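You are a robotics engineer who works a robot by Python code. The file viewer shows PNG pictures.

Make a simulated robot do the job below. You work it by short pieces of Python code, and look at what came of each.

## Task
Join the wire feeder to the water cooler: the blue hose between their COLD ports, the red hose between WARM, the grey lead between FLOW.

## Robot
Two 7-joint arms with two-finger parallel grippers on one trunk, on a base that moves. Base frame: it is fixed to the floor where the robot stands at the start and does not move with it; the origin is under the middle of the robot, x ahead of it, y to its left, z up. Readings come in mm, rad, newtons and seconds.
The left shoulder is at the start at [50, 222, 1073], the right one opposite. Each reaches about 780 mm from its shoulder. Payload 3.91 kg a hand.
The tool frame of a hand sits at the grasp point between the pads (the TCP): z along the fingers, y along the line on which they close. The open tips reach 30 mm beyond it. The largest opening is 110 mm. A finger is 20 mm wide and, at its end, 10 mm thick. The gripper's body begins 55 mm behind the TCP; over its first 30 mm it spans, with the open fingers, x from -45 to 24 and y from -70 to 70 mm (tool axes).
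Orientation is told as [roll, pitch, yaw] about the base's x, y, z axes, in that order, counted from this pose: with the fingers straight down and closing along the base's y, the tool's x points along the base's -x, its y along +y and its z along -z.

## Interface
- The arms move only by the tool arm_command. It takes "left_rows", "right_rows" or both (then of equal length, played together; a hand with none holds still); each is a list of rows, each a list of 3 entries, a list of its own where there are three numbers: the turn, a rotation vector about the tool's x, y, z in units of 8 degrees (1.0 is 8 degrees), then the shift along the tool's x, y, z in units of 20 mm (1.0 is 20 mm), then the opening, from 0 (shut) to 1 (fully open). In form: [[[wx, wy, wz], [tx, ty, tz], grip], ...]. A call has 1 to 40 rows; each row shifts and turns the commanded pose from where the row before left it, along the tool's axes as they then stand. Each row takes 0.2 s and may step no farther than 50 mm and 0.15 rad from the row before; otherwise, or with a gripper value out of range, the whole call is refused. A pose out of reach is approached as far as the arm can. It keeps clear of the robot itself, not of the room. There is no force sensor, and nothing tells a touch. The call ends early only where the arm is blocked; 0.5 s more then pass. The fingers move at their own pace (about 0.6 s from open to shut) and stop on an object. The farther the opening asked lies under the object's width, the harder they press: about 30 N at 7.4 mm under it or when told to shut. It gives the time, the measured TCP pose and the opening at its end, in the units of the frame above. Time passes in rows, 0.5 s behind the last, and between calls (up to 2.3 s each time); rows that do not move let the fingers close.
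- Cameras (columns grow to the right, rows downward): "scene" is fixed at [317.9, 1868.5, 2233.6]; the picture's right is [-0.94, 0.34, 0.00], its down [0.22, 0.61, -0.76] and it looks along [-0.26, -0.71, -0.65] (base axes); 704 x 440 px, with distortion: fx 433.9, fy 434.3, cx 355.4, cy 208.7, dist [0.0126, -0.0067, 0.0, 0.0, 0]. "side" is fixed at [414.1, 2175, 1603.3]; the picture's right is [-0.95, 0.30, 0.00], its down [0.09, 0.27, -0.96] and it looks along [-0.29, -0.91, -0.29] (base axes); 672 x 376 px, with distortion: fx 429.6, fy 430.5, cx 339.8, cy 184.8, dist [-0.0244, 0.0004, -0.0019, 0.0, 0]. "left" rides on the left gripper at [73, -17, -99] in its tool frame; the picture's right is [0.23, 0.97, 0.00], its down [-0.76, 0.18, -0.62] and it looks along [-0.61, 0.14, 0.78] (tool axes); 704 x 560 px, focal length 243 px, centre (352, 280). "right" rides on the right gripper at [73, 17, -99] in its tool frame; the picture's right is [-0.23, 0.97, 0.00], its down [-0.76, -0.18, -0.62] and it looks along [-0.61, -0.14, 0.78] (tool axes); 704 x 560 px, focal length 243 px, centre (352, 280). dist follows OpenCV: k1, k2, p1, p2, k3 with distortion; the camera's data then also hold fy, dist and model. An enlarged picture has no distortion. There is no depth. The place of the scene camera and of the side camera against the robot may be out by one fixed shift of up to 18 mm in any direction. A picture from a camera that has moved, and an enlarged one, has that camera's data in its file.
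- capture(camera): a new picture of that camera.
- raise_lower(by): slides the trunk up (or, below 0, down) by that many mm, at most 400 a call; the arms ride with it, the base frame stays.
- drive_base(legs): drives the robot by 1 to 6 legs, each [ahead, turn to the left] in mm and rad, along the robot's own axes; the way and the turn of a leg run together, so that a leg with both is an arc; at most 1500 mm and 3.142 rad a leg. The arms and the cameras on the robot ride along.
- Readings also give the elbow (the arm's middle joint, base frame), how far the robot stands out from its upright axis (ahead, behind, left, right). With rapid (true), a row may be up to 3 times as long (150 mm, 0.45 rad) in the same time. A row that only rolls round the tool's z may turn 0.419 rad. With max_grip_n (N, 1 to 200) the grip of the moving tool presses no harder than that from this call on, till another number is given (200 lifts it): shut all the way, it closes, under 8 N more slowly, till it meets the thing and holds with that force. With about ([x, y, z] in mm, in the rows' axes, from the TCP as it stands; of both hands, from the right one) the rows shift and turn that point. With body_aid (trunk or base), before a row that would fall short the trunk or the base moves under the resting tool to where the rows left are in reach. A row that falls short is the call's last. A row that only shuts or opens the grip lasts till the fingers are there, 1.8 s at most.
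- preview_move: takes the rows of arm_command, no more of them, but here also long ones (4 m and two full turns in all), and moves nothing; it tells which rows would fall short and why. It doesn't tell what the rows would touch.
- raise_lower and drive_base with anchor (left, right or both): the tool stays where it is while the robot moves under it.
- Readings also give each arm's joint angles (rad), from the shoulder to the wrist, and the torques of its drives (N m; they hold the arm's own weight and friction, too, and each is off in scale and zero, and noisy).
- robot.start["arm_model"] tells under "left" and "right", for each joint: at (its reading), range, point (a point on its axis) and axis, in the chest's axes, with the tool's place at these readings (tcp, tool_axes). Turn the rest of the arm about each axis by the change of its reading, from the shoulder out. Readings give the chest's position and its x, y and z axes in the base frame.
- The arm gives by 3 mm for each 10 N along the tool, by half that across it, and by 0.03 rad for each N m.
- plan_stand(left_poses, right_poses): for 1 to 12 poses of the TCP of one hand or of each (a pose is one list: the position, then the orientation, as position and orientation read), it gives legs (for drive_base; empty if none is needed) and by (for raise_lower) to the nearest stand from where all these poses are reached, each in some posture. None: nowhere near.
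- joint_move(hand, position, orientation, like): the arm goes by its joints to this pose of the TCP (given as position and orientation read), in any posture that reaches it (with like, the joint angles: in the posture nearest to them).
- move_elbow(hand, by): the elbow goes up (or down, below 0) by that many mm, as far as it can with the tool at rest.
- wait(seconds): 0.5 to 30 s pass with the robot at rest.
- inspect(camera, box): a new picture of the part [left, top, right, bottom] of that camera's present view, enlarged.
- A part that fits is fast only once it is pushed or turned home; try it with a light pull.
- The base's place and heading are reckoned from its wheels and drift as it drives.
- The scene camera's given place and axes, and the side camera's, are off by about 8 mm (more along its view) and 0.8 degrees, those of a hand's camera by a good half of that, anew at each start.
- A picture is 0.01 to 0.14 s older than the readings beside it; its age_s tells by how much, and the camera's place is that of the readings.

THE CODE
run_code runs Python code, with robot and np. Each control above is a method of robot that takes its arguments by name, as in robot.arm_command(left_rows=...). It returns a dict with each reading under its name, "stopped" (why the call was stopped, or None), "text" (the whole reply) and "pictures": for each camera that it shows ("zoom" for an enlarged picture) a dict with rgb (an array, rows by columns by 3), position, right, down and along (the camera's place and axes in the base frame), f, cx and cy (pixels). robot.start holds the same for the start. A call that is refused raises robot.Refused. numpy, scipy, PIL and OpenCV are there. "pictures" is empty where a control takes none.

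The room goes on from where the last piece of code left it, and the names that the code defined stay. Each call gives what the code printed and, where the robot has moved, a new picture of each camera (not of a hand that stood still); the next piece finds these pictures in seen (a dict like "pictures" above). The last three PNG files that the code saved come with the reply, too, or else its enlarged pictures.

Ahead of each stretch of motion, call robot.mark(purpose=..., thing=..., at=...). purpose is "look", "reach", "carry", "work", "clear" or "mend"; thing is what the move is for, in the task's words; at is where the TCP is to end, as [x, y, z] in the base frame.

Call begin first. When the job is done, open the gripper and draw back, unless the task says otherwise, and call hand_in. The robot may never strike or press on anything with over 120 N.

Request:
begin()

```text
The code runs in /workdir/runs/start0.
t: 0.0
left_position: [337.3, 221.4, 1255.1]
left_orientation: [-0.001, 0.001, 0.001]
left_width: 110.0
left_joint angles: [-0.255, 2.56, 0.913, 1.419, 2.538, -1.967, 0.667]
left_joint torques: [4.58, 2.71, 2.34, -4.01, 0.07, -0.01, 0.03]
left_elbow: [129.1, 372.2, 1317.6]
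right_position: [321.4, -118.1, 1190.5]
right_orientation: [0.001, 0.001, -0.002]
right_width: 110.3
right_joint angles: [2.274, 0.555, -1.377, 1.669, -0.855, 2.011, -1.798]
right_joint torques: [9.01, -0.49, 4.36, -3.1, -0.02, -0.01, 0.01]
right_elbow: [247.2, -361.9, 1244.7]
trunk travel left (down, up): [-315.0, 168.0]
robot x, y, heading: [1.8, 2.8, -0.003]
stands out: [385.0, 293.0, 447.0, 428.0]
chest position: [-0.3, 0.5, 1071.9]
chest axes: [[1.0, 0.0, 0.0], [0.0, 1.0, 0.0], [0.0, 0.0, 1.0]]
at 0 s; pictures: scene, right, left, side
```

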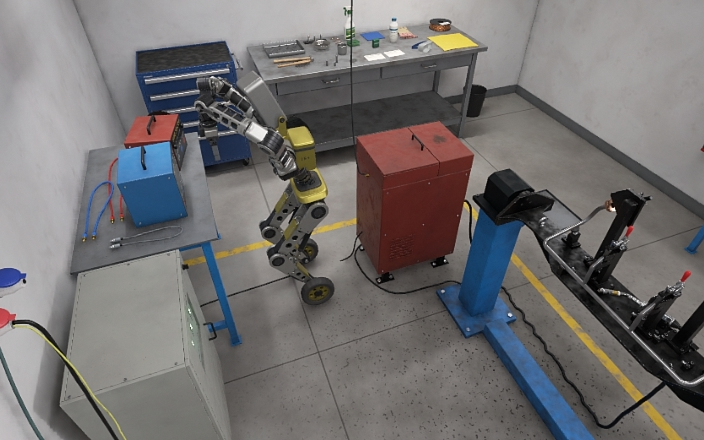

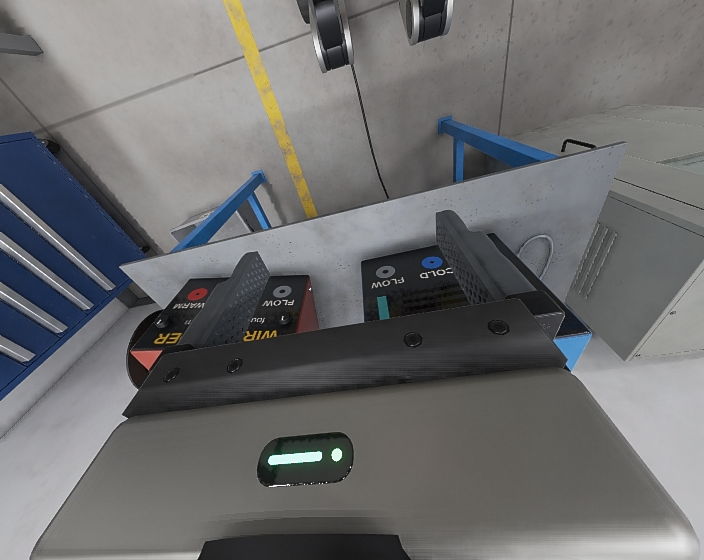

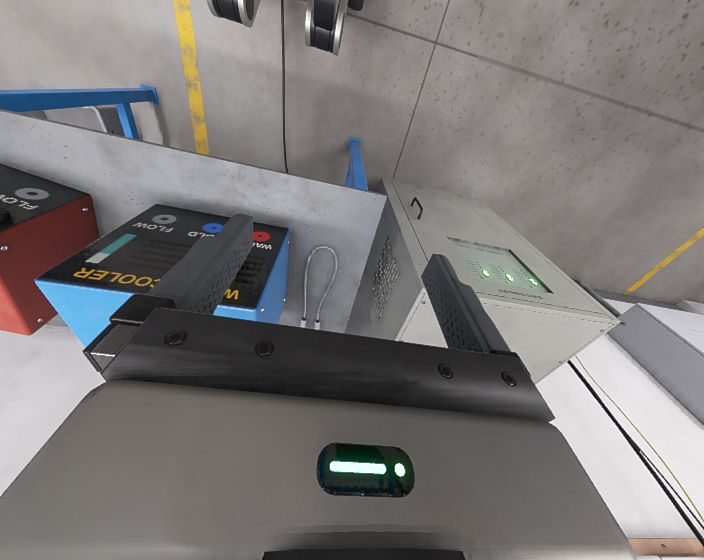

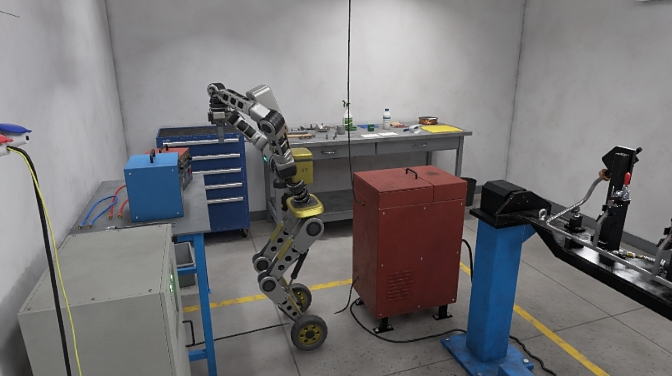

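```python
import json
print(robot.start.keys())
for k,v in robot.start.items():
    if k not in ('pictures','text'): print(k, v)
for c,p in robot.start['pictures'].items():
    print(c, {k:(v if k!='rgb' else v.shape) for k,v in p.items()})
r1=robot.inspect(camera='scene', box=[60,100,240,280])
r2=robot.inspect(camera='side', box=[60,130,220,250])
print(r1['text']); 
print({k:(v if k!='rgb' else v.shape) for k,v in r1['pictures']['zoom'].items()})
```

```text
dict_keys(['stopped', 'text', 't', 'left_position', 'left_orientation', 'left_width', 'left_joint angles', 'left_joint torques', 'left_elbow', 'right_position', 'right_orientation', 'right_width', 'right_joint angles', 'right_joint torques', 'right_elbow', 'trunk travel left (down, up)', 'robot x, y, heading', 'stands out', 'chest position', 'chest axes', 'pictures', 'arm_model'])
stopped None
t 0.0
left_position [337.3, 221.4, 1255.1]
left_orientation [-0.001, 0.001, 0.001]
left_width 110.0
left_joint angles [-0.255, 2.56, 0.913, 1.419, 2.538, -1.967, 0.667]
left_joint torques [4.58, 2.71, 2.34, -4.01, 0.07, -0.01, 0.03]
left_elbow [129.1, 372.2, 1317.6]
right_position [321.4, -118.1, 1190.5]
right_orientation [0.001, 0.001, -0.002]
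right_width 110.3
right_joint angles [2.274, 0.555, -1.377, 1.669, -0.855, 2.011, -1.798]
right_joint torques [9.01, -0.49, 4.36, -3.1, -0.02, -0.01, 0.01]
right_elbow [247.2, -361.9, 1244.7]
trunk travel left (down, up) [-315.0, 168.0]
robot x, y, heading [1.8, 2.8, -0.003]
stands out [385.0, 293.0, 447.0, 428.0]
chest position [-0.3, 0.5, 1071.9]
chest axes [[1.0, 0.0, 0.0], [0.0, 1.0, 0.0], [0.0, 0.0, 1.0]]
arm_model {'left': {'at': [-0.25429, 2.55987, 0.91193, 1.41878, 2.53701, -1.96611, 0.66672], 'range': [[-1.15192, 2.96706], [-0.40143, 2.56563], [-2.56563, 2.56563], [0.03491, 2.51327], [-2.86234, 2.86234], [-2.00713, 2.00713], [-3.00197, 3.00197]], 'point': [[50.0, 157.8, 0.0], [50.0, 222.2, 0.0], [68.8, 271.3, 72.2], [126.6, 372.5, 246.0], [195.5, 332.9, 296.7], [337.6, 221.3, 372.3], [337.6, 221.3, 317.3]], 'axis': [[0.0, -1.0, 0.0], [0.9678, 0.0, -0.2516], [-0.2103, -0.5494, -0.8086], [0.6807, 0.5115, -0.5245], [-0.7255, 0.5699, -0.3858], [-0.6177, -0.7864, 0.0], [-0.0006, 0.0005, 1.0]], 'slides': [False, False, False, False, False, False, False], 'tcp': [337.7, 221.2, 182.3], 'tool_axes': [[-1.0, -0.0009, -0.0006], [-0.0009, 1.0, -0.0005], [0.0006, -0.0005, -1.0]]}, 'right': {'at': [2.27364, 0.55536, -1.37637, 1.66871, -0.85504, 2.00992, -1.79839], 'range': [[-1.15192, 2.96706], [-0.40143, 2.56563], [-2.56563, 2.56563], [0.03491, 2.51327], [-2.86234, 2.86234], [-2.00713, 2.00713], [-3.00197, 3.00197]], 'point': [[50.0, -157.8, 0.0], [50.0, -222.2, 0.0], [107.9, -269.3, 49.0], [248.3, -362.5, 173.1], [280.7, -290.1, 224.2], [320.8, -117.5, 307.6], [320.8, -117.5, 252.6]], 'axis': [[0.0, -1.0, 0.0], [0.6464, 0.0, -0.763], [0.6483, -0.5272, 0.5493], [-0.712, -0.1642, 0.6827], [0.2051, 0.8812, 0.4259], [-0.974, 0.2267, 0.0001], [0.0001, 0.0008, -1.0]], 'slides': [False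, False, False, False, False, False, False], 'tcp': [320.9, -117.4, 117.6], 'tool_axes': [[-1.0, 0.001, -0.0001], [0.001, 1.0, 0.0008], [0.0001, 0.0008, -1.0]]}}
scene {'position': array([ 317.9, 1868.5, 2233.6]), 'right': array([-0.9401,  0.3409,  0.    ]), 'down': array([ 0.2217,  0.6114, -0.7596]), 'along': array([-0.259 , -0.7141, -0.6504]), 'f': 433.9, 'cx': 355.4, 'cy': 208.7, 'fy': 434.3, 'dist': array([ 0.0126, -0.0067,  0.    ,  0.    ,  0.    ]), 'model': 'radial', 'age_s': 0.052, 'rgb': (440, 704, 3)}
right {'position': array([ 247.7, -101.2, 1290.1]), 'right': array([0.2274, 0.9738, 0.001 ]), 'down': array([ 0.7608, -0.1782,  0.624 ]), 'along': array([ 0.6078, -0.1412, -0.7814]), 'f': 243.1, 'cx': 352.0, 'cy': 280.0, 'age_s': 0.036, 'rgb': (560, 704, 3)}
left {'position': array([ 264.3,  204.4, 1352.9]), 'right': array([-2.272e-01,  9.738e-01, -5.000e-04]), 'down': array([0.7616, 0.178 , 0.6231]), 'along': array([ 0.6069,  0.1413, -0.7821]), 'f': 243.1, 'cx': 352.0, 'cy': 280.0, 'age_s': 0.042, 'rgb': (560, 704, 3)}
side {'position': array([ 414.1, 2175. , 1603.3]), 'right': array([-0.9531,  0.3027,  0.    ]), 'down': array([ 0.0872,  0.2746, -0.9576]), 'along': array([-0.2898, -0.9127, -0.2881]), 'f': 429.6, 'cx': 339.8, 'cy': 184.8, 'fy': 430.5, 'dist': array([-0.0244,  0.0004, -0.0019,  0.    ,  0.    ]), 'model': 'radial', 'age_s': 0.049, 'rgb': (376, 672, 3)}
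2.46 times; it has an f, cx and cy of its own
{'position': array([ 317.9, 1868.5, 2233.6]), 'right': array([-0.9401,  0.3409,  0.    ]), 'down': array([ 0.2217,  0.6114, -0.7596]), 'along': array([-0.259 , -0.7141, -0.6504]), 'f': 1066.9, 'cx': 855.1, 'cy': 266.5, 'age_s': 0.052, 'rgb': (442, 704, 3)}
at 0 s; pictures: 002_zoom.png, 003_zoom.png
```

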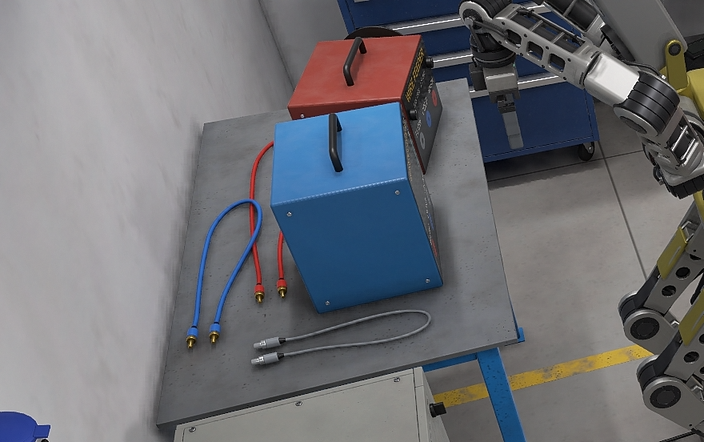

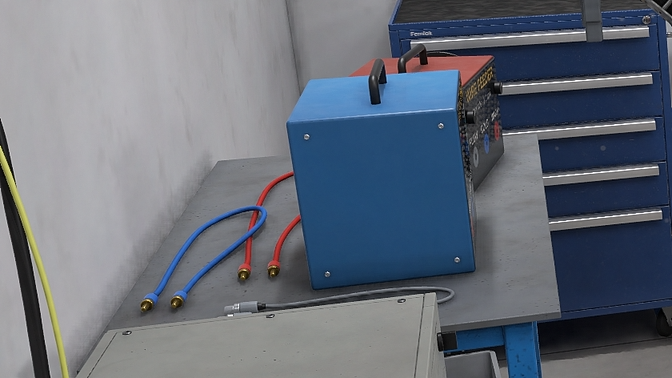

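```python
Z={}
Z['sc_h']=robot.inspect(camera='scene', box=[70,180,190,255])['pictures']['zoom']
Z['sd_h']=robot.inspect(camera='side', box=[65,175,177,238])['pictures']['zoom']
Z['sc_f']=robot.inspect(camera='scene', box=[110,105,230,180])['pictures']['zoom']
```

```text
at 0 s; pictures: 004_zoom.png, 005_zoom.png, 006_zoom.png
```

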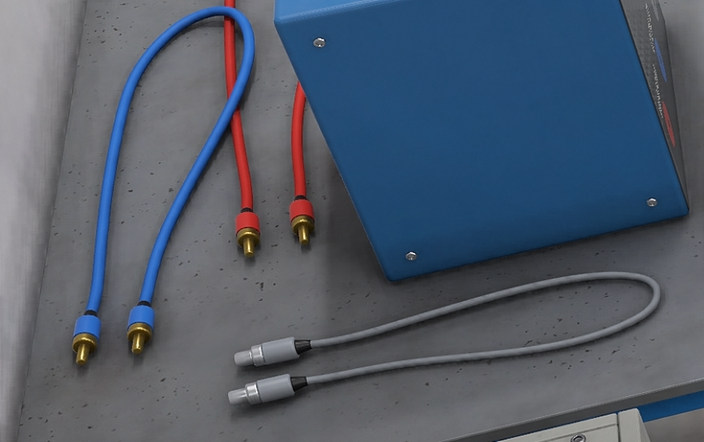

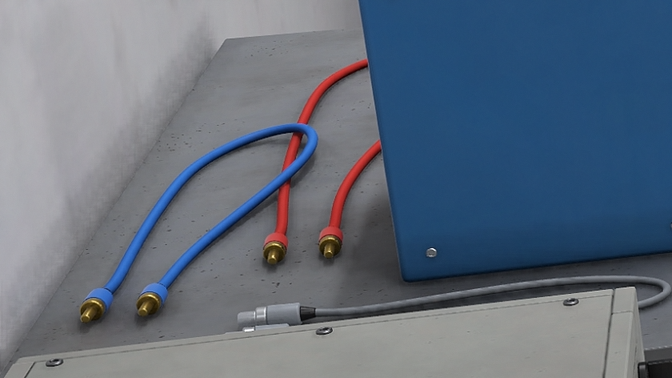

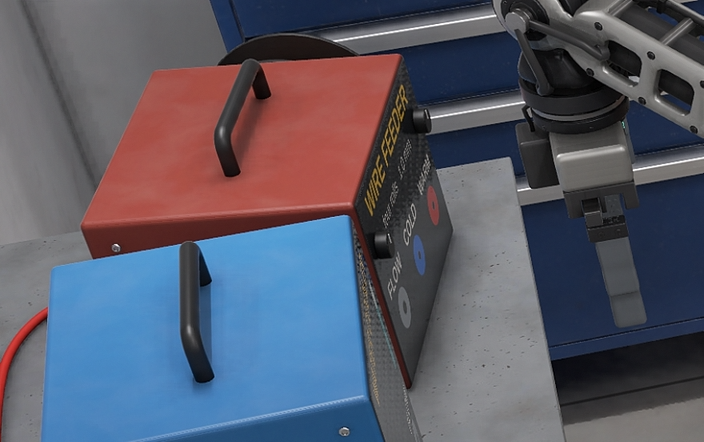

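```python
Z['r_f']=robot.inspect(camera='right', box=[140,240,340,390])['pictures']['zoom']
Z['r_c']=robot.inspect(camera='right', box=[340,200,600,390])['pictures']['zoom']
Z['l_c']=robot.inspect(camera='left', box=[130,180,360,350])['pictures']['zoom']
```

```text
at 0 s; pictures: 007_zoom.png, 008_zoom.png, 009_zoom.png
```

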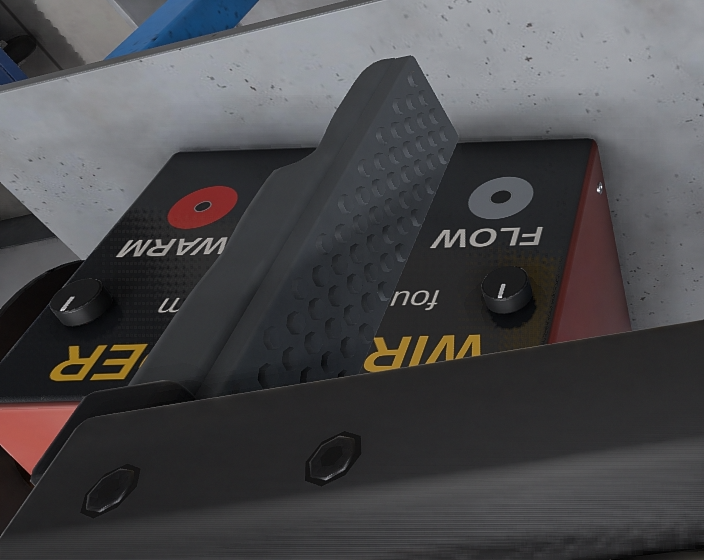

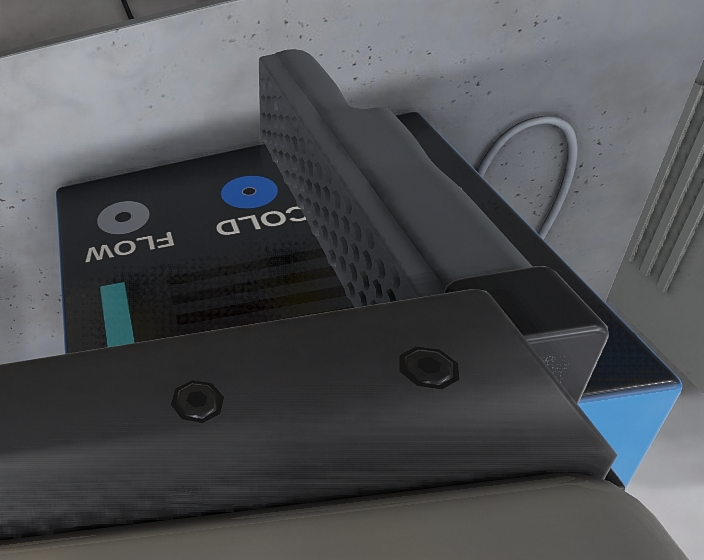

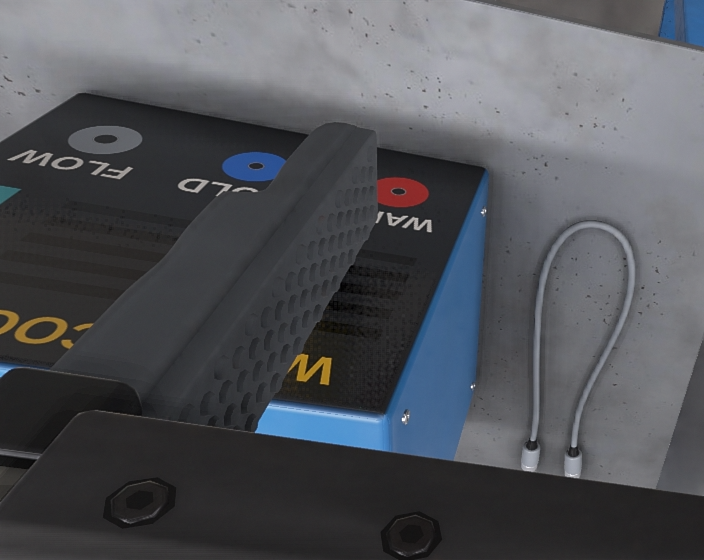

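```python
import cv2
from scipy.spatial.transform import Rotation as Rot
from PIL import Image
np.set_printoptions(precision=1,suppress=True,linewidth=150)
Z['sc0']=r1['pictures']['zoom']; Z['sd0']=r2['pictures']['zoom']
for c in ('left','right','scene','side'): Z[c+'0']=robot.start['pictures'][c]
def ray(p,uv):
    fx=p['f']; fy=p.get('fy',fx)
    x=(uv[0]-p['cx'])/fx; y=(uv[1]-p['cy'])/fy
    if 'dist' in p:
        q=cv2.undistortPoints(np.array([[[uv[0],uv[1]]]],float),np.array([[fx,0,p['cx']],[0,fy,p['cy']],[0,0,1]]),np.array(p['dist'],float))[0,0]
        x,y=q
    d=np.array(p['along'])+x*np.array(p['right'])+y*np.array(p['down'])
    return np.array(p['position'],float), d/np.linalg.norm(d)
def proj(p,X):
    v=np.asarray(X,float)-np.array(p['position'])
    z=v@np.array(p['along']); x=v@np.array(p['right'])/z; y=v@np.array(p['down'])/z
    if 'dist' in p:
        k1,k2,p1,p2,k3=p['dist']; r2=x*x+y*y; s=1+k1*r2+k2*r2*r2+k3*r2**3
        x,y=x*s+2*p1*x*y+p2*(r2+2*x*x), y*s+p1*(r2+2*y*y)+2*p2*x*y
    return np.array([p['cx']+p['f']*x,p['cy']+p.get('fy',p['f'])*y])
def tri(obs):
    A=np.zeros((3,3));b=np.zeros(3);R=[]
    for p,uv in obs:
        o,d=ray(Z[p] if isinstance(p,str) else p,uv); M=np.eye(3)-np.outer(d,d); A+=M;b+=M@o;R.append((o,M))
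    X=np.linalg.solve(A,b)
    return X,[round(float(np.linalg.norm(M@(X-o))),1) for o,M in R]
def onz(p,uv,z):
    o,d=ray(Z[p] if isinstance(p,str) else p,uv); return o+d*(z-o[2])/d[2]
def onplane(p,uv,P,n):
    o,d=ray(Z[p] if isinstance(p,str) else p,uv); return o+d*((np.array(P)-o)@n)/(d@n)
print('F flow',tri([('r_f',(501,198)),('left0',(31,194))]), tri([('r_f',(501,198)),('left0',(31,194)),('sc_f',(404,308))]))
print('F warm',tri([('r_f',(203,207)),('sc_f',(433,205))]))
print('C flow',tri([('r_c',(123,217)),('l_c',(105,139))]))
print('C cold',tri([('r_c',(249,191)),('l_c',(256,166))]))
print('cooler front bottom left', tri([('r_c',(412,113)),('l_c',(488,167))]),tri([('l_c',(488,167)),('sc_h',(688,213))]), tri([('sd0',(475,270)),('sc0',(443,285))]))
print('cooler front bottom right', tri([('r_c',(58,188)),('l_c',(80,94))]))
print('cooler front top left', tri([('r_c',(680,383)),('l_c',(386,418))]),tri([('sd0',(458,112)),('sc0',(412,176))]))
print('cooler back top left', tri([('sd0',(287,122)),('sc0',(271,207))]))
print('cooler back bottom left', tri([('sd0',(313,289)),('sc0',(319,312))]))
print('blue1 tip',tri([('sc_h',(82,361)),('sd_h',(86,318))]))
print('blue2 tip',tri([('sc_h',(136,350)),('sd_h',(142,312))]))
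print('red1 tip',tri([('sc_h',(249,253)),('sd_h',(272,261))]))
print('red2 tip',tri([('sc_h',(304,243)),('sd_h',(328,255))]))
print('grey1 tip',tri([('sc_h',(235,359)),('sd_h',(238,319))]))
print('grey1 rear',tri([('sc_h',(310,344)),('sd_h',(315,312))]),tri([('sc_h',(310,344)),('l_c',(533,441))]))
print('grey2 rear',tri([('sc_h',(306,381)),('l_c',(574,447))]))
print('bench corner back right',tri([('sc0',(204,123)),('sd0',(219,160))]))
print('bench corner front left',tri([('sc0',(518,338)),('sd0',(560,312))]),tri([('right0',(626,143)),('left0',(386,195))]))
```

```text
F flow (array([ 535.7, -313.3,  921.1]), [2.9, 2.9]) (array([ 544.8, -322.6,  907.9]), [3.2, 5.9, 3.2])
F warm (array([ 509.9, -498.4,  905.7]), [0.2, 0.2])
C flow (array([ 539.3, -102.1,  912.1]), [2.3, 2.3])
C cold (array([538.6, -12.9, 909.9]), [2.3, 2.3])
cooler front bottom left (array([541.5, 123. , 845.9]), [1.2, 1.2]) (array([543.5, 122.6, 846.4]), [0.8, 0.8]) (array([540.4, 172.2, 886.3]), [3.2, 3.2])
cooler front bottom right (array([ 541.3, -148.4,  857.9]), [2.9, 2.9])
cooler front top left (array([ 542. ,  126.9, 1102.5]), [2.2, 2.2]) (array([ 538. ,  146. , 1122.3]), [6.4, 6.4])
cooler back top left (array([ 762.2,  174.4, 1132.1]), [3.3, 3.3])
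cooler back bottom left (array([763. , 164.2, 879.7]), [3.2, 3.2])
blue1 tip (array([974.3, 189.8, 885.5]), [1.9, 1.9])
blue2 tip (array([937.2, 191.9, 886.5]), [1.9, 1.9])
red1 tip (array([865.4, 102.1, 884.9]), [2.6, 2.6])
red2 tip (array([824.8, 106.8, 886.9]), [2.6, 2.6])
grey1 tip (array([867.2, 226.8, 885.9]), [1.9, 1.9])
grey1 rear (array([815.7, 228.2, 885.6]), [2.0, 2.0]) (array([825.9, 187.7, 852.3]), [0.1, 0.1])
grey2 rear (array([827.5, 228.1, 850.7]), [0.1, 0.1])
bench corner back right (array([1025.1, -607.3,  882.8]), [4.9, 4.9])
bench corner front left (array([423.7, 359.4, 878.8]), [3.7, 3.7]) (array([419.7, 313.5, 846.1]), [1.1, 1.1])
at 0 s; pictures: none, as the robot has not moved
```

```python
Z['sd_r']=robot.inspect(camera='side', box=[100,70,400,360])['pictures']['zoom']
Z['sd_g']=robot.inspect(camera='side', box=[165,80,277,143])['pictures']['zoom']
Z['sc_r']=robot.inspect(camera='scene', box=[150,60,380,350])['pictures']['zoom']
```

```text
at 0 s; pictures: 010_zoom.png, 011_zoom.png, 012_zoom.png
```

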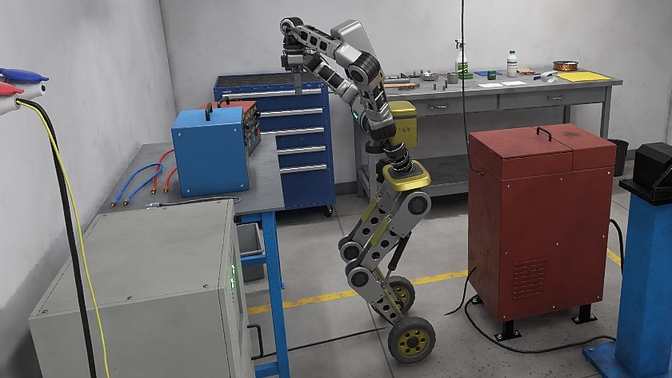

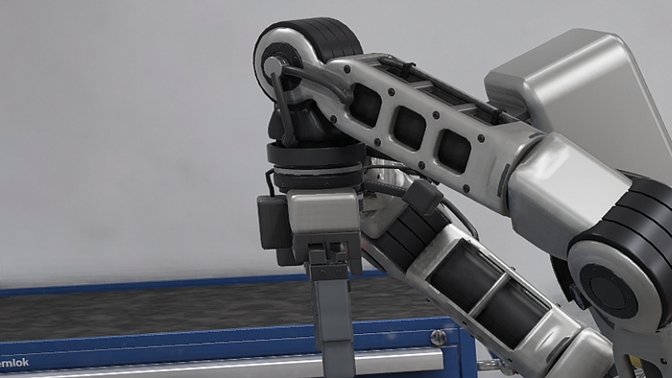

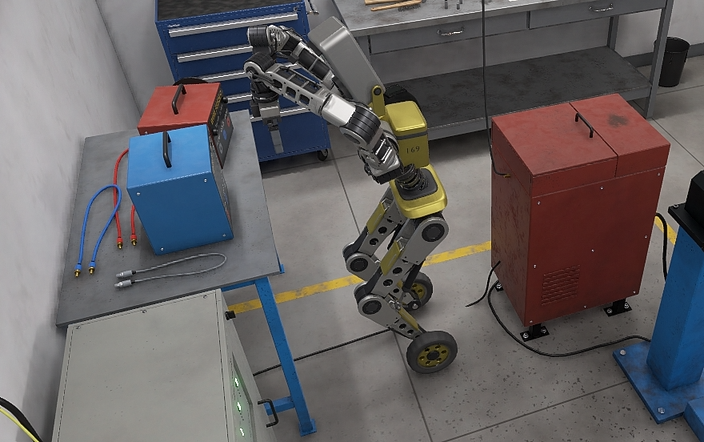

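```python
for k in ('sc_f','sd_g','sd0','sc0'):
    print(k,[proj(Z[k],X) for X in ([337.3,221.4+60,1225],[337.3,221.4-60,1225],[337.3,221.4,1255+190])])
Z['sd_f']=robot.inspect(camera='side', box=[120,120,232,183])['pictures']['zoom']
Z['sd_f2']=robot.inspect(camera='side', box=[120,170,232,233])['pictures']['zoom']
Z['sc_c']=robot.inspect(camera='scene', box=[110,170,230,245])['pictures']['zoom']
```

```text
sc_f [array([640.2, 323. ]), array([620.9, 235.8]), array([561.3,  -3.6])]
sd_g [array([357.8, 399. ]), array([348.9, 368.8]), array([329.5,  83.9])]
sd0 [array([604.3,  52.5]), array([599.6,  36.7]), array([ 589.4, -112.4])]
sc0 [array([520.7, 147. ]), array([512.7, 110.6]), array([487.8,  10.7])]
at 0 s; pictures: 013_zoom.png, 014_zoom.png, 015_zoom.png
```

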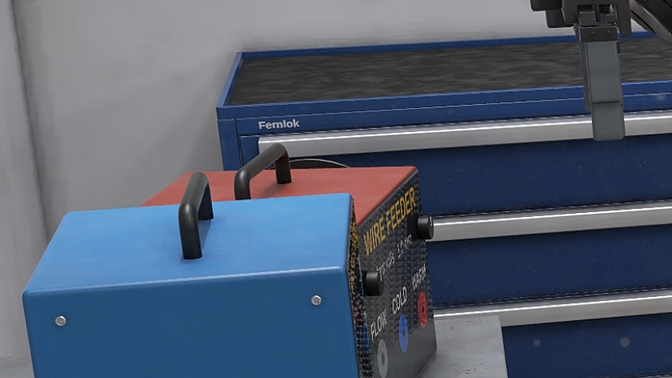

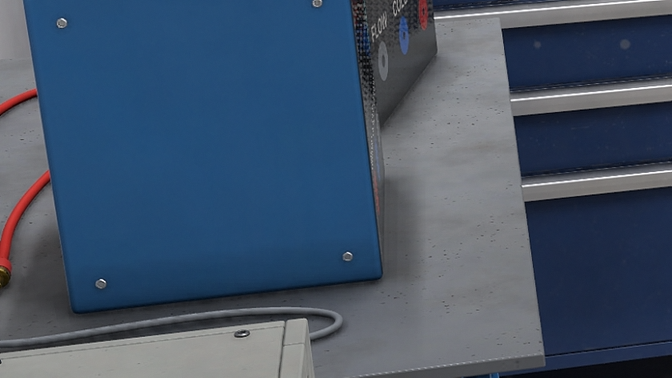

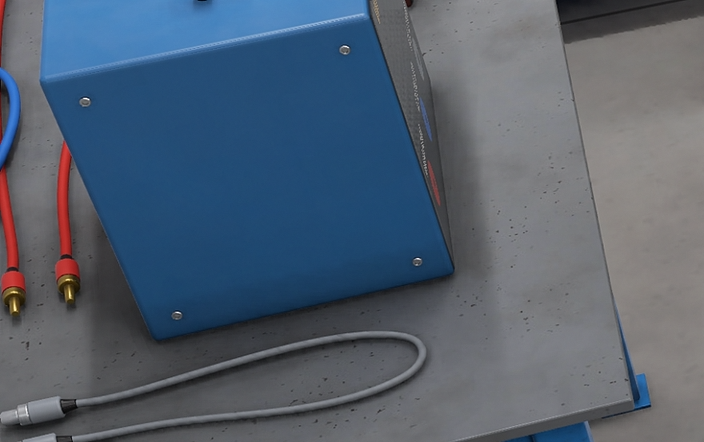

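```python
from scipy.optimize import least_squares
camof=lambda k: 'scene' if k.startswith('sc') else 'side' if (k.startswith('sd') or k.startswith('side')) else 'left' if k.startswith('l') else 'right'
OBS={
'Fflow':[('r_f',(501,198)),('left0',(31,194)),('sc_f',(404,308)),('sd_f2',(383,62))],
'Fwarm':[('r_f',(203,207)),('sc_f',(433,205)),('sd_f',(423,309))],
'Fcold':[('sc_f',(419,255)),('sd_f2',(404,36))],
'Cflow':[('r_c',(123,217)),('l_c',(105,139))],
'Ccold':[('r_c',(249,191)),('l_c',(256,166))],
'Cfbl':[('r_c',(412,113)),('l_c',(488,167)),('sc_c',(454,271)),('sd_f2',(382,277))],
'Cfbr':[('r_c',(58,188)),('l_c',(80,94))],
'Cftl':[('r_c',(680,383)),('l_c',(386,416)),('sc_c',(368,12)),('sd_f',(347,268))],
'Cftr':[('left0',(35,279)),('sc_f',(351,216)),('sd_f',(352,195))],
'Cbtl':[('sc_c',(42,79)),('sd_f',(23,293))],
'Cbtr':[('sc_f',(51,267)),('sd_f',(66,213))],
'Cbbl':[('sc_c',(155,339)),('sd_f2',(72,313))],
's_ft':[('l_c',(406,417)),('sc_c',(345,50)),('sd_f',(316,300))],
's_fb':[('l_c',(484,212)),('sc_c',(417,262)),('sd_f2',(348,257))],
's_bb':[('l_c',(473,386)),('sc_c',(177,316)),('sd_f2',(101,284))],
's_bt':[('sc_c',(85,102)),('sd_f',(61,321))],
'Ffbl':[('r_f',(595,140)),('left0',(91,195)),('sc_f',(410,387))],
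'Ffbr':[('r_f',(175,153)),('sc_f',(453,233)),('sd_f2',(437,53))],
'Fftr':[('sc_f',(401,55)),('sd_f',(416,167))],
'Bfl':[('right0',(626,143)),('left0',(386,195)),('sc_c',(632,400)),('sd_f2',(544,356))],
'Bfr':[('right0',(120,265)),('sc_f',(512,158)),('sd_f2',(499,18))],
'Bbr':[('sc0',(204,123)),('sd0',(219,160))],
'b1tip':[('sc_h',(82,361)),('sd_h',(86,318))],
'b2tip':[('sc_h',(136,350)),('sd_h',(142,312))],
'r1tip':[('sc_h',(249,253)),('sd_h',(272,261))],
'r2tip':[('sc_h',(304,243)),('sd_h',(328,255))],
'g1tip':[('sc_h',(235,359)),('sd_h',(238,319))],
'g1rear':[('sc_h',(310,344)),('sd_h',(315,312)),('l_c',(533,441))],
'g2rear':[('sc_h',(306,381)),('l_c',(574,447))],
'ftip':[('sc_f',(630,325)),('sd_f',(609,139))],
}
names=list(OBS)
cams=['scene','side','left','right']
def corr(p,c):
    R=Rot.from_rotvec(c[3:]).as_matrix()
    q=dict(p); q['position']=np.array(p['position'])+c[:3]
    for a in ('right','down','along'): q[a]=R@np.array(p[a])
    return q
X0=np.array([tri(OBS[n])[0] for n in names])
def res(v):
    C={c:v[6*i:6*i+6] for i,c in enumerate(cams)}; sh=v[24:27]; zb=v[27]; X=dict(zip(names,v[28:].reshape(-1,3)))
    r=[]
    for n in names:
        for k,uv in OBS[n]:
            p=corr(Z[k],C[camof(k)]); s=1.0 if k.endswith('t0') else 2.0
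            r+=list((proj(p,X[n])-uv)/s)
    for c in ('scene','side'): r+=list((C[c][:3]-sh)/6)+list(C[c][3:]/0.01)
    for c in ('left','right'): r+=list(C[c][:3]/3)+list(C[c][3:]/0.006)
    r+=list(sh/9)
    for n in ('Cfbl','Cfbr','Cbbl','Ffbl','Ffbr','Bfl','Bfr','Bbr'): r.append((X[n][2]-zb)/2)
    for n in ('b1tip','b2tip','r1tip','r2tip','g1tip','g1rear','g2rear'): r.append((X[n][2]-zb-9)/2)
    r+=list((X['ftip']-[337.3,221.4+62,1225])/3)
    r+=[(X['Cftl'][2]-X['Cbtl'][2])/1,(X['Cftr'][2]-X['Cbtr'][2])/1,(X['Cftl'][2]-X['Cftr'][2])/1]
    r+=list((X['Cftl']-X['Cfbl'])[:2]/1.5)+list((X['Cbtl']-X['Cbbl'])[:2]/1.5)+list((X['Cftr']-X['Cfbr'])[:2]/1.5)
    r+=[(X['Fflow'][2]-X['Fcold'][2]),(X['Fwarm'][2]-X['Fcold'][2]),(X['Cflow'][2]-X['Ccold'][2])]
    r+=list((X['Fflow']+X['Fwarm'])/2-X['Fcold'])
    return np.array(r)
v0=np.r_[np.zeros(27),846,X0.ravel()]
s=least_squares(res,v0,x_scale='jac',loss='soft_l1')
v=s.x; CC={c:v[6*i:6*i+6] for i,c in enumerate(cams)}; P=dict(zip(names,v[28:].reshape(-1,3))); ZB=v[27]
print(s.cost,'zb',ZB,v[24:27])
for c in cams: print(c,CC[c][:3],np.degrees(CC[c][3:]).round(2).tolist())
for n in names: print(n,P[n],[np.round(proj(corr(Z[k],CC[camof(k)]),P[n])-uv,1).tolist() for k,uv in OBS[n]])
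```

```text
15.554940885257889 zb 846.8037539493166 [-0.9  0.8 -5.8]
scene [-3.3 -3.  -8.1] [-0.08, 0.18, 0.13]
side [ 1.   5.2 -5.8] [0.34, -0.15, -0.3]
left [-1.3 -2.   0.7] [0.97, 0.15, 0.14]
right [-1.   1.1  1.3] [0.39, 0.03, -0.0]
Fflow [ 542.4 -317.   905.5] [[-0.7, -0.2], [0.7, 0.3], [0.2, -0.7], [0.1, -0.8]]
Fwarm [ 507.4 -493.   905.6] [[-0.2, -0.0], [-0.0, 0.5], [-0.1, 0.3]]
Fcold [ 524.9 -405.   905.5] [[0.0, 0.0], [-0.1, -0.4]]
Cflow [540.9 -98.  905.9] [[0.0, -0.0], [-0.0, 0.0]]
Ccold [539.3  -7.8 905.9] [[-0.0, 0.4], [0.1, -0.3]]
Cfbl [538.9 128.4 848.4] [[1.8, -0.4], [-2.9, 0.1], [0.0, 1.3], [0.0, 1.3]]
Cfbr [ 543.9 -144.8  848.1] [[0.1, 0.2], [0.9, -1.2]]
Cftl [ 538.9  129.1 1104. ] [[-0.0, 0.1], [-1.4, -0.3], [1.2, 4.2], [-1.1, 0.4]]
Cftr [ 543.4 -144.2 1103.5] [[-0.4, 0.4], [-0.6, 0.5], [0.1, -0.3]]
Cbtl [ 765.5  130.7 1103.8] [[-1.4, 0.1], [0.6, -0.3]]
Cbtr [ 771.2 -144.6 1103.6] [[0.2, -0.1], [-0.2, 0.2]]
Cbbl [766.  130.6 847.4] [[-0.4, 0.0], [1.2, 0.4]]
s_ft [ 562.5  133.1 1081.5] [[0.0, 0.0], [-0.5, -0.2], [0.5, 0.3]]
s_fb [562.4 133.8 871.3] [[0.3, -0.6], [-0.2, -0.5], [-0.4, 0.1]]
s_bb [742.5 136.6 870.7] [[0.2, 0.3], [0.0, -0.8], [0.0, 0.7]]
s_bt [ 742.4  136.9 1081.5] [[0.2, -0.0], [-0.3, -0.0]]
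Ffbl [ 554.  -269.7  847.9] [[-0.3, -0.4], [-0.3, 0.2], [-0.1, 2.1]]
Ffbr [ 500.4 -540.9  846.9] [[0.3, -0.9], [-0.6, -2.0], [-0.3, 0.5]]
Fftr [ 500.8 -538.2 1044.2] [[-0.2, 0.0], [0.2, 0.0]]
Bfl [419.8 323.  844.3] [[-0.1, 0.2], [0.7, 0.5], [0.0, -0.8], [0.5, -0.5]]
Bfr [ 433.4 -668.3  846.4] [[0.1, 1.0], [-0.3, 0.5], [2.2, -0.2]]
Bbr [1032.3 -662.9  846.8] [[0.5, -0.0], [-0.4, -0.1]]
b1tip [979.2 159.2 855.9] [[0.2, -0.1], [-0.2, 0.2]]
b2tip [941.8 160.  856.1] [[0.4, -0.3], [-0.4, 0.4]]
r1tip [868.2  70.1 855.3] [[0.1, 0.4], [-0.1, -0.9]]
r2tip [827.6  72.1 855.6] [[0.2, 0.1], [-0.2, -0.3]]
g1tip [870.6 195.7 855.8] [[0.3, -0.0], [-0.3, -0.1]]
g1rear [818.5 196.  855.1] [[-0.0, -0.4], [-0.4, -0.5], [0.6, -0.4]]
g2rear [819.9 236.4 854.7] [[-0.2, -1.0], [0.8, 0.2]]
ftip [ 340.7  283.9 1223.6] [[0.8, -0.4], [-0.2, -0.3]]
at 0 s; pictures: none, as the robot has not moved
```

```python
ZC={k:corr(Z[k],CC[camof(k)]) for k in Z}
def trace(k,pts,z):
    X=np.array([onz(ZC[k],u,z) for u in pts]); return X, np.linalg.norm(np.diff(X,axis=0),axis=1).sum()
blue=[(91,312),(98,270),(104,210),(112,150),(128,90),(155,45),(190,18),(220,10),(243,22),(249,50),(240,90),(215,135),(185,190),(160,245),(146,298)]
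X,L=trace('sc_h',blue,853); print(X[:,:2],L)
red=[(258,283),(255,255),(252,215),(253,180),(260,157),(273,143)]
X,L=trace('sc0',red,853); print(X[:,:2],L)
red=[(302,195),(298,160),(298,120),(302,85)]
X,L=trace('sc_h',red,853); print(X[:,:2],L)
X,L=trace('sd_h',[(283,225),(286,180),(297,135),(315,98),(340,75),(367,62)],853); print(X[:,:2],L)
X,L=trace('sd_h',[(335,220),(342,190),(358,165),(380,146)],853); print(X[:,:2],L)
grey=[(310,344),(370,332),(440,312),(510,291),(580,278),(630,275),(652,283),(657,298),(645,316),(600,333),(520,349),(440,359),(370,369),(306,381)]
X,L=trace('sc_h',grey,851); print(X[:,:2],L)
def up(p,box,s=4,name='c.png'):
    im=Image.fromarray(p['rgb']).crop(box); im=im.resize((im.width*s,im.height*s),Image.BICUBIC); im.save(name)
up(Z['sc_h'],(60,285,180,375),7,'a.png')
up(Z['sc_h'],(215,320,335,415),7,'b.png')
up(Z['sd_h'],(60,220,360,340),3,'c.png')
```

```text
[[ 979.8   99. ]
 [ 979.7   48.3]
 [ 982.4  -28.7]
 [ 983.8 -109.3]
 [ 978.8 -192.2]
 [ 962.5 -253.1]
 [ 936.8 -285.4]
 [ 912.7 -289.3]
 [ 892.4 -263.4]
 [ 884.9 -217.9]
 [ 888.8 -160.1]
 [ 904.7 -101.8]
 [ 922.8  -33.6]
 [ 936.3   32.6]
 [ 941.3   96. ]] 819.372275921506
[[ 875.8    7.6]
 [ 886.7  -86.5]
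 [ 900.9 -230.7]
 [ 907.1 -365.7]
 [ 898.  -456.1]
 [ 873.4 -507. ]] 522.1598497592964
[[ 832.8    5.1]
 [ 837.9  -43.6]
 [ 840.3  -99.9]
 [ 839.3 -149.7]] 155.1750477733662
[[ 875.3  -20.7]
 [ 892.3 -141.2]
 [ 904.2 -272.2]
 [ 906.8 -388.1]
 [ 895.6 -461.4]
 [ 876.7 -500.7]] 486.9558010702202
[[ 836.2  -20.2]
 [ 842.1  -98.3]
 [ 838.7 -164.7]
 [ 827.6 -215. ]] 196.2898513044149
[[819.9 191.5]
 [777.1 192.8]
 [726.7 187.2]
 [675.4 180.3]
 [623.5 183. ]
 [586.3 192.5]
 [570.5 208. ]
 [567.8 227.2]
 [577.6 245.2]
 [611.  253.3]
 [669.1 251.1]
 [726.3 242.2]
 [776.  235.8]
 [821.  233.3]] 543.1862017623525
at 0 s; pictures: a.png, b.png, c.png
```

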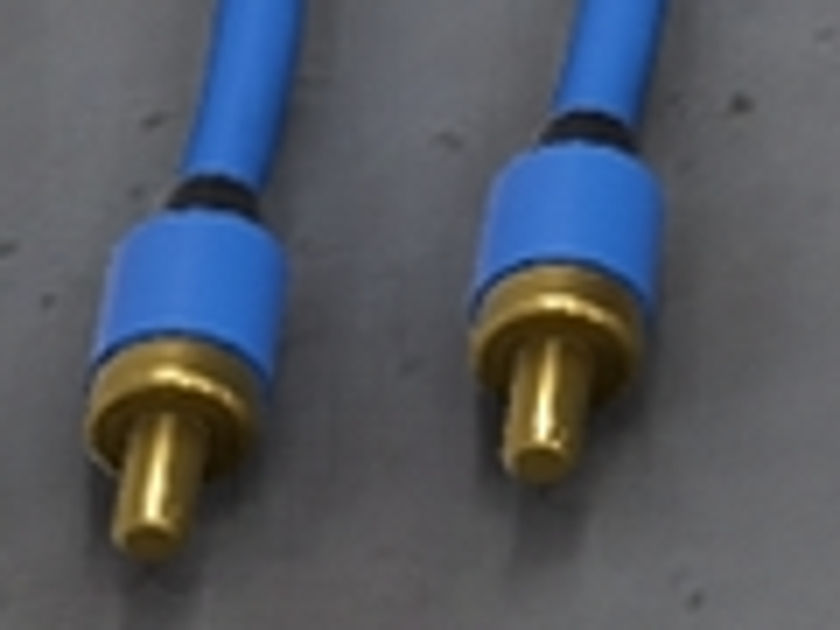

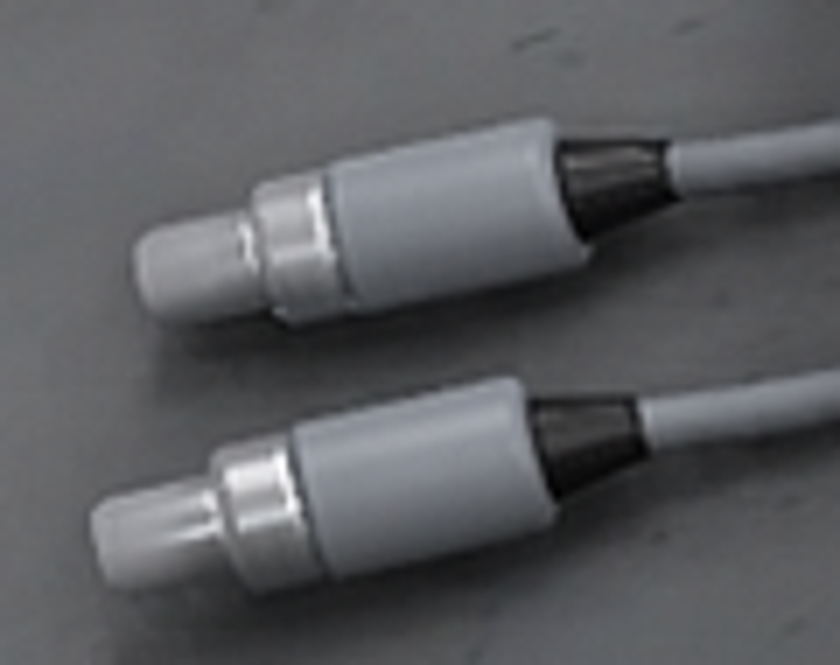

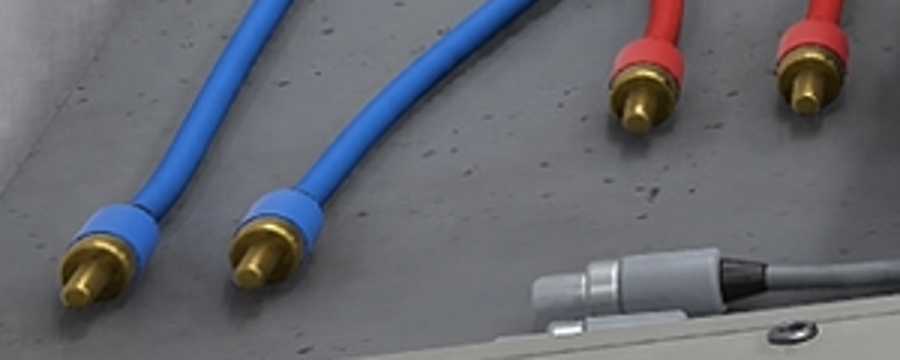

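```python
Z['sd_hip']=robot.inspect(camera='side', box=[180,140,380,270])['pictures']['zoom']
Z['sd_leg']=robot.inspect(camera='side', box=[160,230,380,376])['pictures']['zoom']
Z['sc_hip']=robot.inspect(camera='scene', box=[200,110,390,230])['pictures']['zoom']
```

```text
at 0 s; pictures: 016_zoom.png, 017_zoom.png, 018_zoom.png
```

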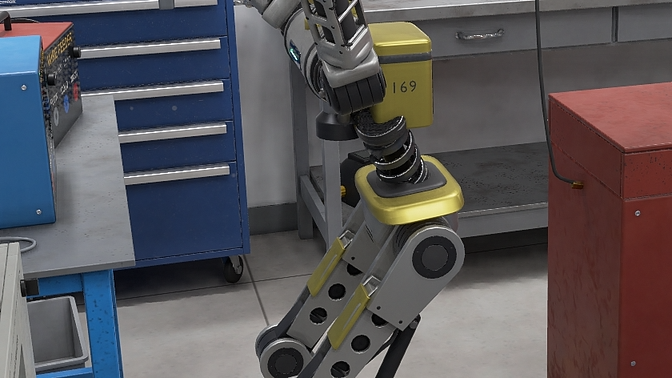

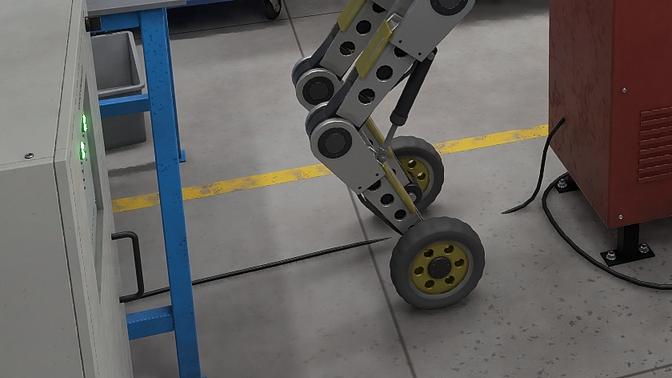

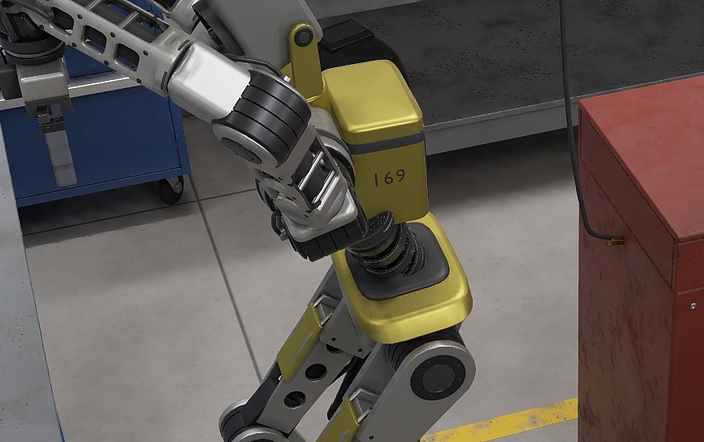

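```python
Z['r_u']=robot.inspect(camera='right', box=[120,0,660,280])['pictures']['zoom']
Z['l_u']=robot.inspect(camera='left', box=[0,0,460,240])['pictures']['zoom']
Z['sc_leg']=robot.inspect(camera='scene', box=[160,200,400,360])['pictures']['zoom']
```

```text
at 0 s; pictures: 019_zoom.png, 020_zoom.png, 021_zoom.png
```

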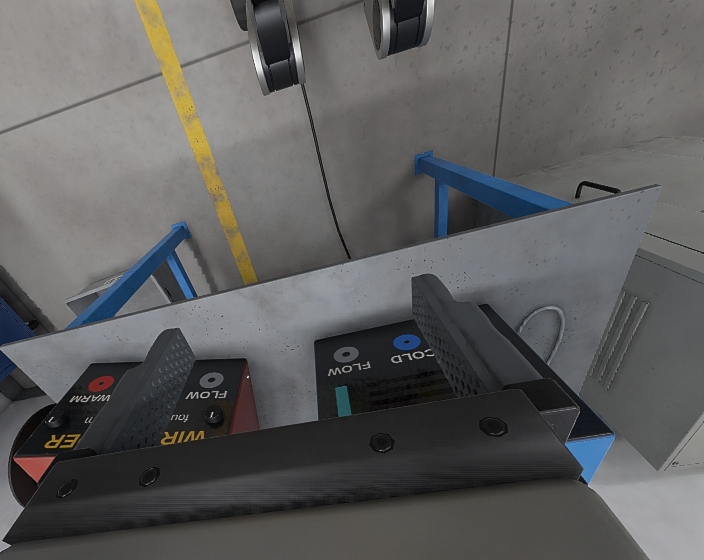

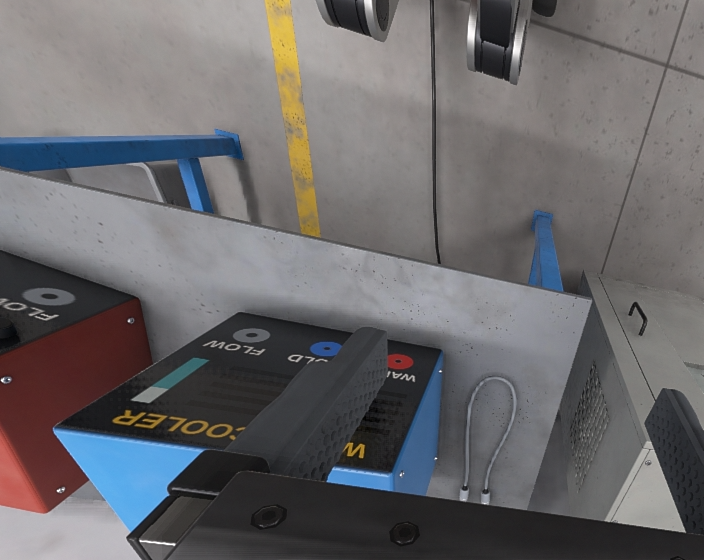

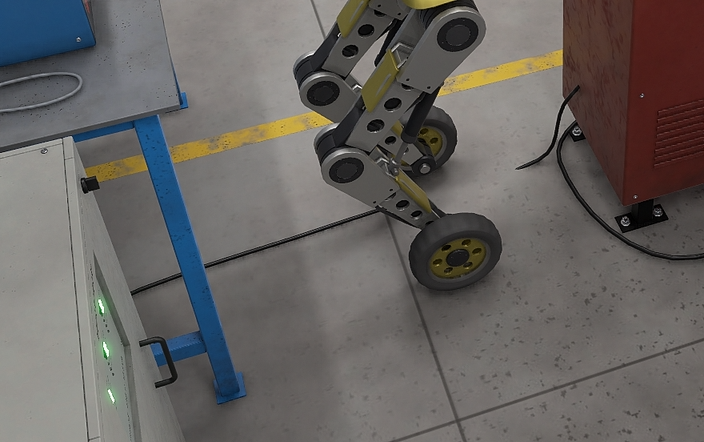

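```python
ZC={k:corr(Z[k],CC[camof(k)]) for k in Z}
T=lambda *o: tri([(ZC[k],u) for k,u in o])
print('hip disc L',T(('sd_hip',(435,257)),('sc_hip',(439,378))))
print('knee disc L',T(('sd_leg',(335,142)),('sc_leg',(346,170))))
print('knee disc R',T(('sd_leg',(316,90)),('sc_leg',(322,94))))
print('wheel L',T(('sd_leg',(440,267)),('sc_leg',(457,258))))
print('pelvis front-left top',T(('sd_hip',(383,212)),('sc_hip',(379,335))))
print('pelvis rear-left',T(('sd_hip',(463,200)),('sc_hip',(472,308))))
print('pelvis front-right',T(('sd_hip',(356,176)),('sc_hip',(336,265))))
print('pack bottom rear',T(('sd_hip',(432,122)),('sc_hip',(428,213))))
print('thigh pad top L',T(('sd_hip',(366,289)),('sc_hip',(355,399))))
print('bench leg L foot',onz(ZC['l_u'],(543,215),0),onz(ZC['r_u'],(424,162),0),onz(ZC['sc_leg'],(230,390),0))
print('bench leg R foot',onz(ZC['l_u'],(232,145),0),onz(ZC['r_u'],(180,230),0))
print('bench leg top',onplane(ZC['sd_hip'],(112,272),[0,255,0],np.array([0,1,0])))
print('cab top front right',T(('sd0',(436,294)),('sc0',(422,367)),('left0',(384,180))))
print('cab top front right',T(('sd0',(436,294)),('sc0',(422,367))))
print('cab top back right',T(('sd0',(107,331)),('sc0',(176,427))))
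print('cab handle',T(('sd_leg',(135,236)),('sc_leg',(161,340))))
print('red machine front corners',onz(ZC['sc_leg'],(636,215),0),onz(ZC['sc_leg'],(578,135),0), T(('sd_hip',(622,153)),('sc_hip',(676,241))),T(('sd_hip',(549,95)),('sc_hip',(580,101))))
print('handle',T(('sd_f',(197,175)),('sc_f',(188,243))),T(('sd_f',(188,206)),('sc_f',(189,335))))
print('knobs',T(('r_f',(505,291)),('sc_f',(392,244)),('sd_f',(382,282))),T(('r_f',(72,303)),('sc_f',(430,120)),('sd_f',(432,226))))
print('feeder top back',onz(ZC['sc_f'],(81,230),1044),onz(ZC['sc_f'],(155,70),1044))
print('wall', onz(ZC['sc0'],(157,425),847))
print('head', T(('sd_r',(352,21)),('sc_r',(329,17))))
for h in ('left',):
    for pos,ori in (([942,111,877],[0,-np.radians(45),np.pi/2]),([868,25,877],[0,-np.radians(45),np.pi/2]),([505,-8,926],[0,-np.radians(45),0])):
        r=robot.plan_stand(left_poses=[pos+ori]); print(r['text'])
```

```text
hip disc L (array([-92.5, 172.2, 721.7]), [0.7, 0.7])
knee disc L (array([156.3, 167.7, 430.9]), [0.3, 0.3])
knee disc R (array([160.4, -65. , 433.7]), [1.5, 1.5])
wheel L (array([-48. , 206.3, 110.8]), [1.0, 1.0])
pelvis front-left top (array([ -9.3, 157.1, 812.4]), [6.3, 6.3])
pelvis rear-left (array([-153.2,  147. ,  814.8]), [0.9, 0.9])
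pelvis front-right (array([ 10.8,   4.1, 830.8]), [3.5, 3.5])
pack bottom rear (array([-113.5,   87.3,  948.4]), [0.8, 0.8])
thigh pad top L (array([ 15.7,  75.7, 632.7]), [1.4, 1.4])
bench leg L foot [458.1 285.6   0. ] [473.6 288.2   0. ] [480.  293.6   0. ]
bench leg R foot [ 489.4 -623.6    0. ] [ 486.6 -634.2    0. ]
bench leg top [456.5 255.  801.3]
cab top front right (array([523.2, 321.8, 848.5]), [71.6, 68.5, 129.3])
cab top front right (array([569.9, 446.5, 939. ]), [0.1, 0.1])
cab top back right (array([939. , 457.1, 942.4]), [0.3, 0.3])
cab handle (array([533.7, 535.9, 532.4]), [1.0, 1.0])
red machine front corners [-507.7  139.1    0. ] [-469.8 -159.     0. ] (array([-446.3,  184.5,  886. ]), [1.5, 1.5]) (array([-443.6, -206.6,  893. ]), [1.3, 1.3])
handle (array([ 657.1,  -74.8, 1143.2]), [1.0, 1.0]) (array([ 651.9,   70.2, 1148.7]), [0.2, 0.2])
knobs (array([ 534.8, -291.4,  988.5]), [3.0, 1.7, 1.3]) (array([ 490.8, -510.3,  988.9]), [2.9, 2.2, 0.9])
feeder top back [ 774.1 -305.2 1044. ] [ 720.2 -585.3 1044. ]
wall [1016.5  336.7  847. ]
head (array([ 113.3,  -39.5, 1438.6]), [8.5, 8.5])
legs: [[0.0, -0.321], [237.2, 0.0], [0.0, -0.726]]
by: -100.0
legs: [[0.0, -0.644], [375.0, 0.0], [0.0, 0.382]]
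by: -100.0
legs: []
by: 0.0
at 0 s; pictures: scene, side
```

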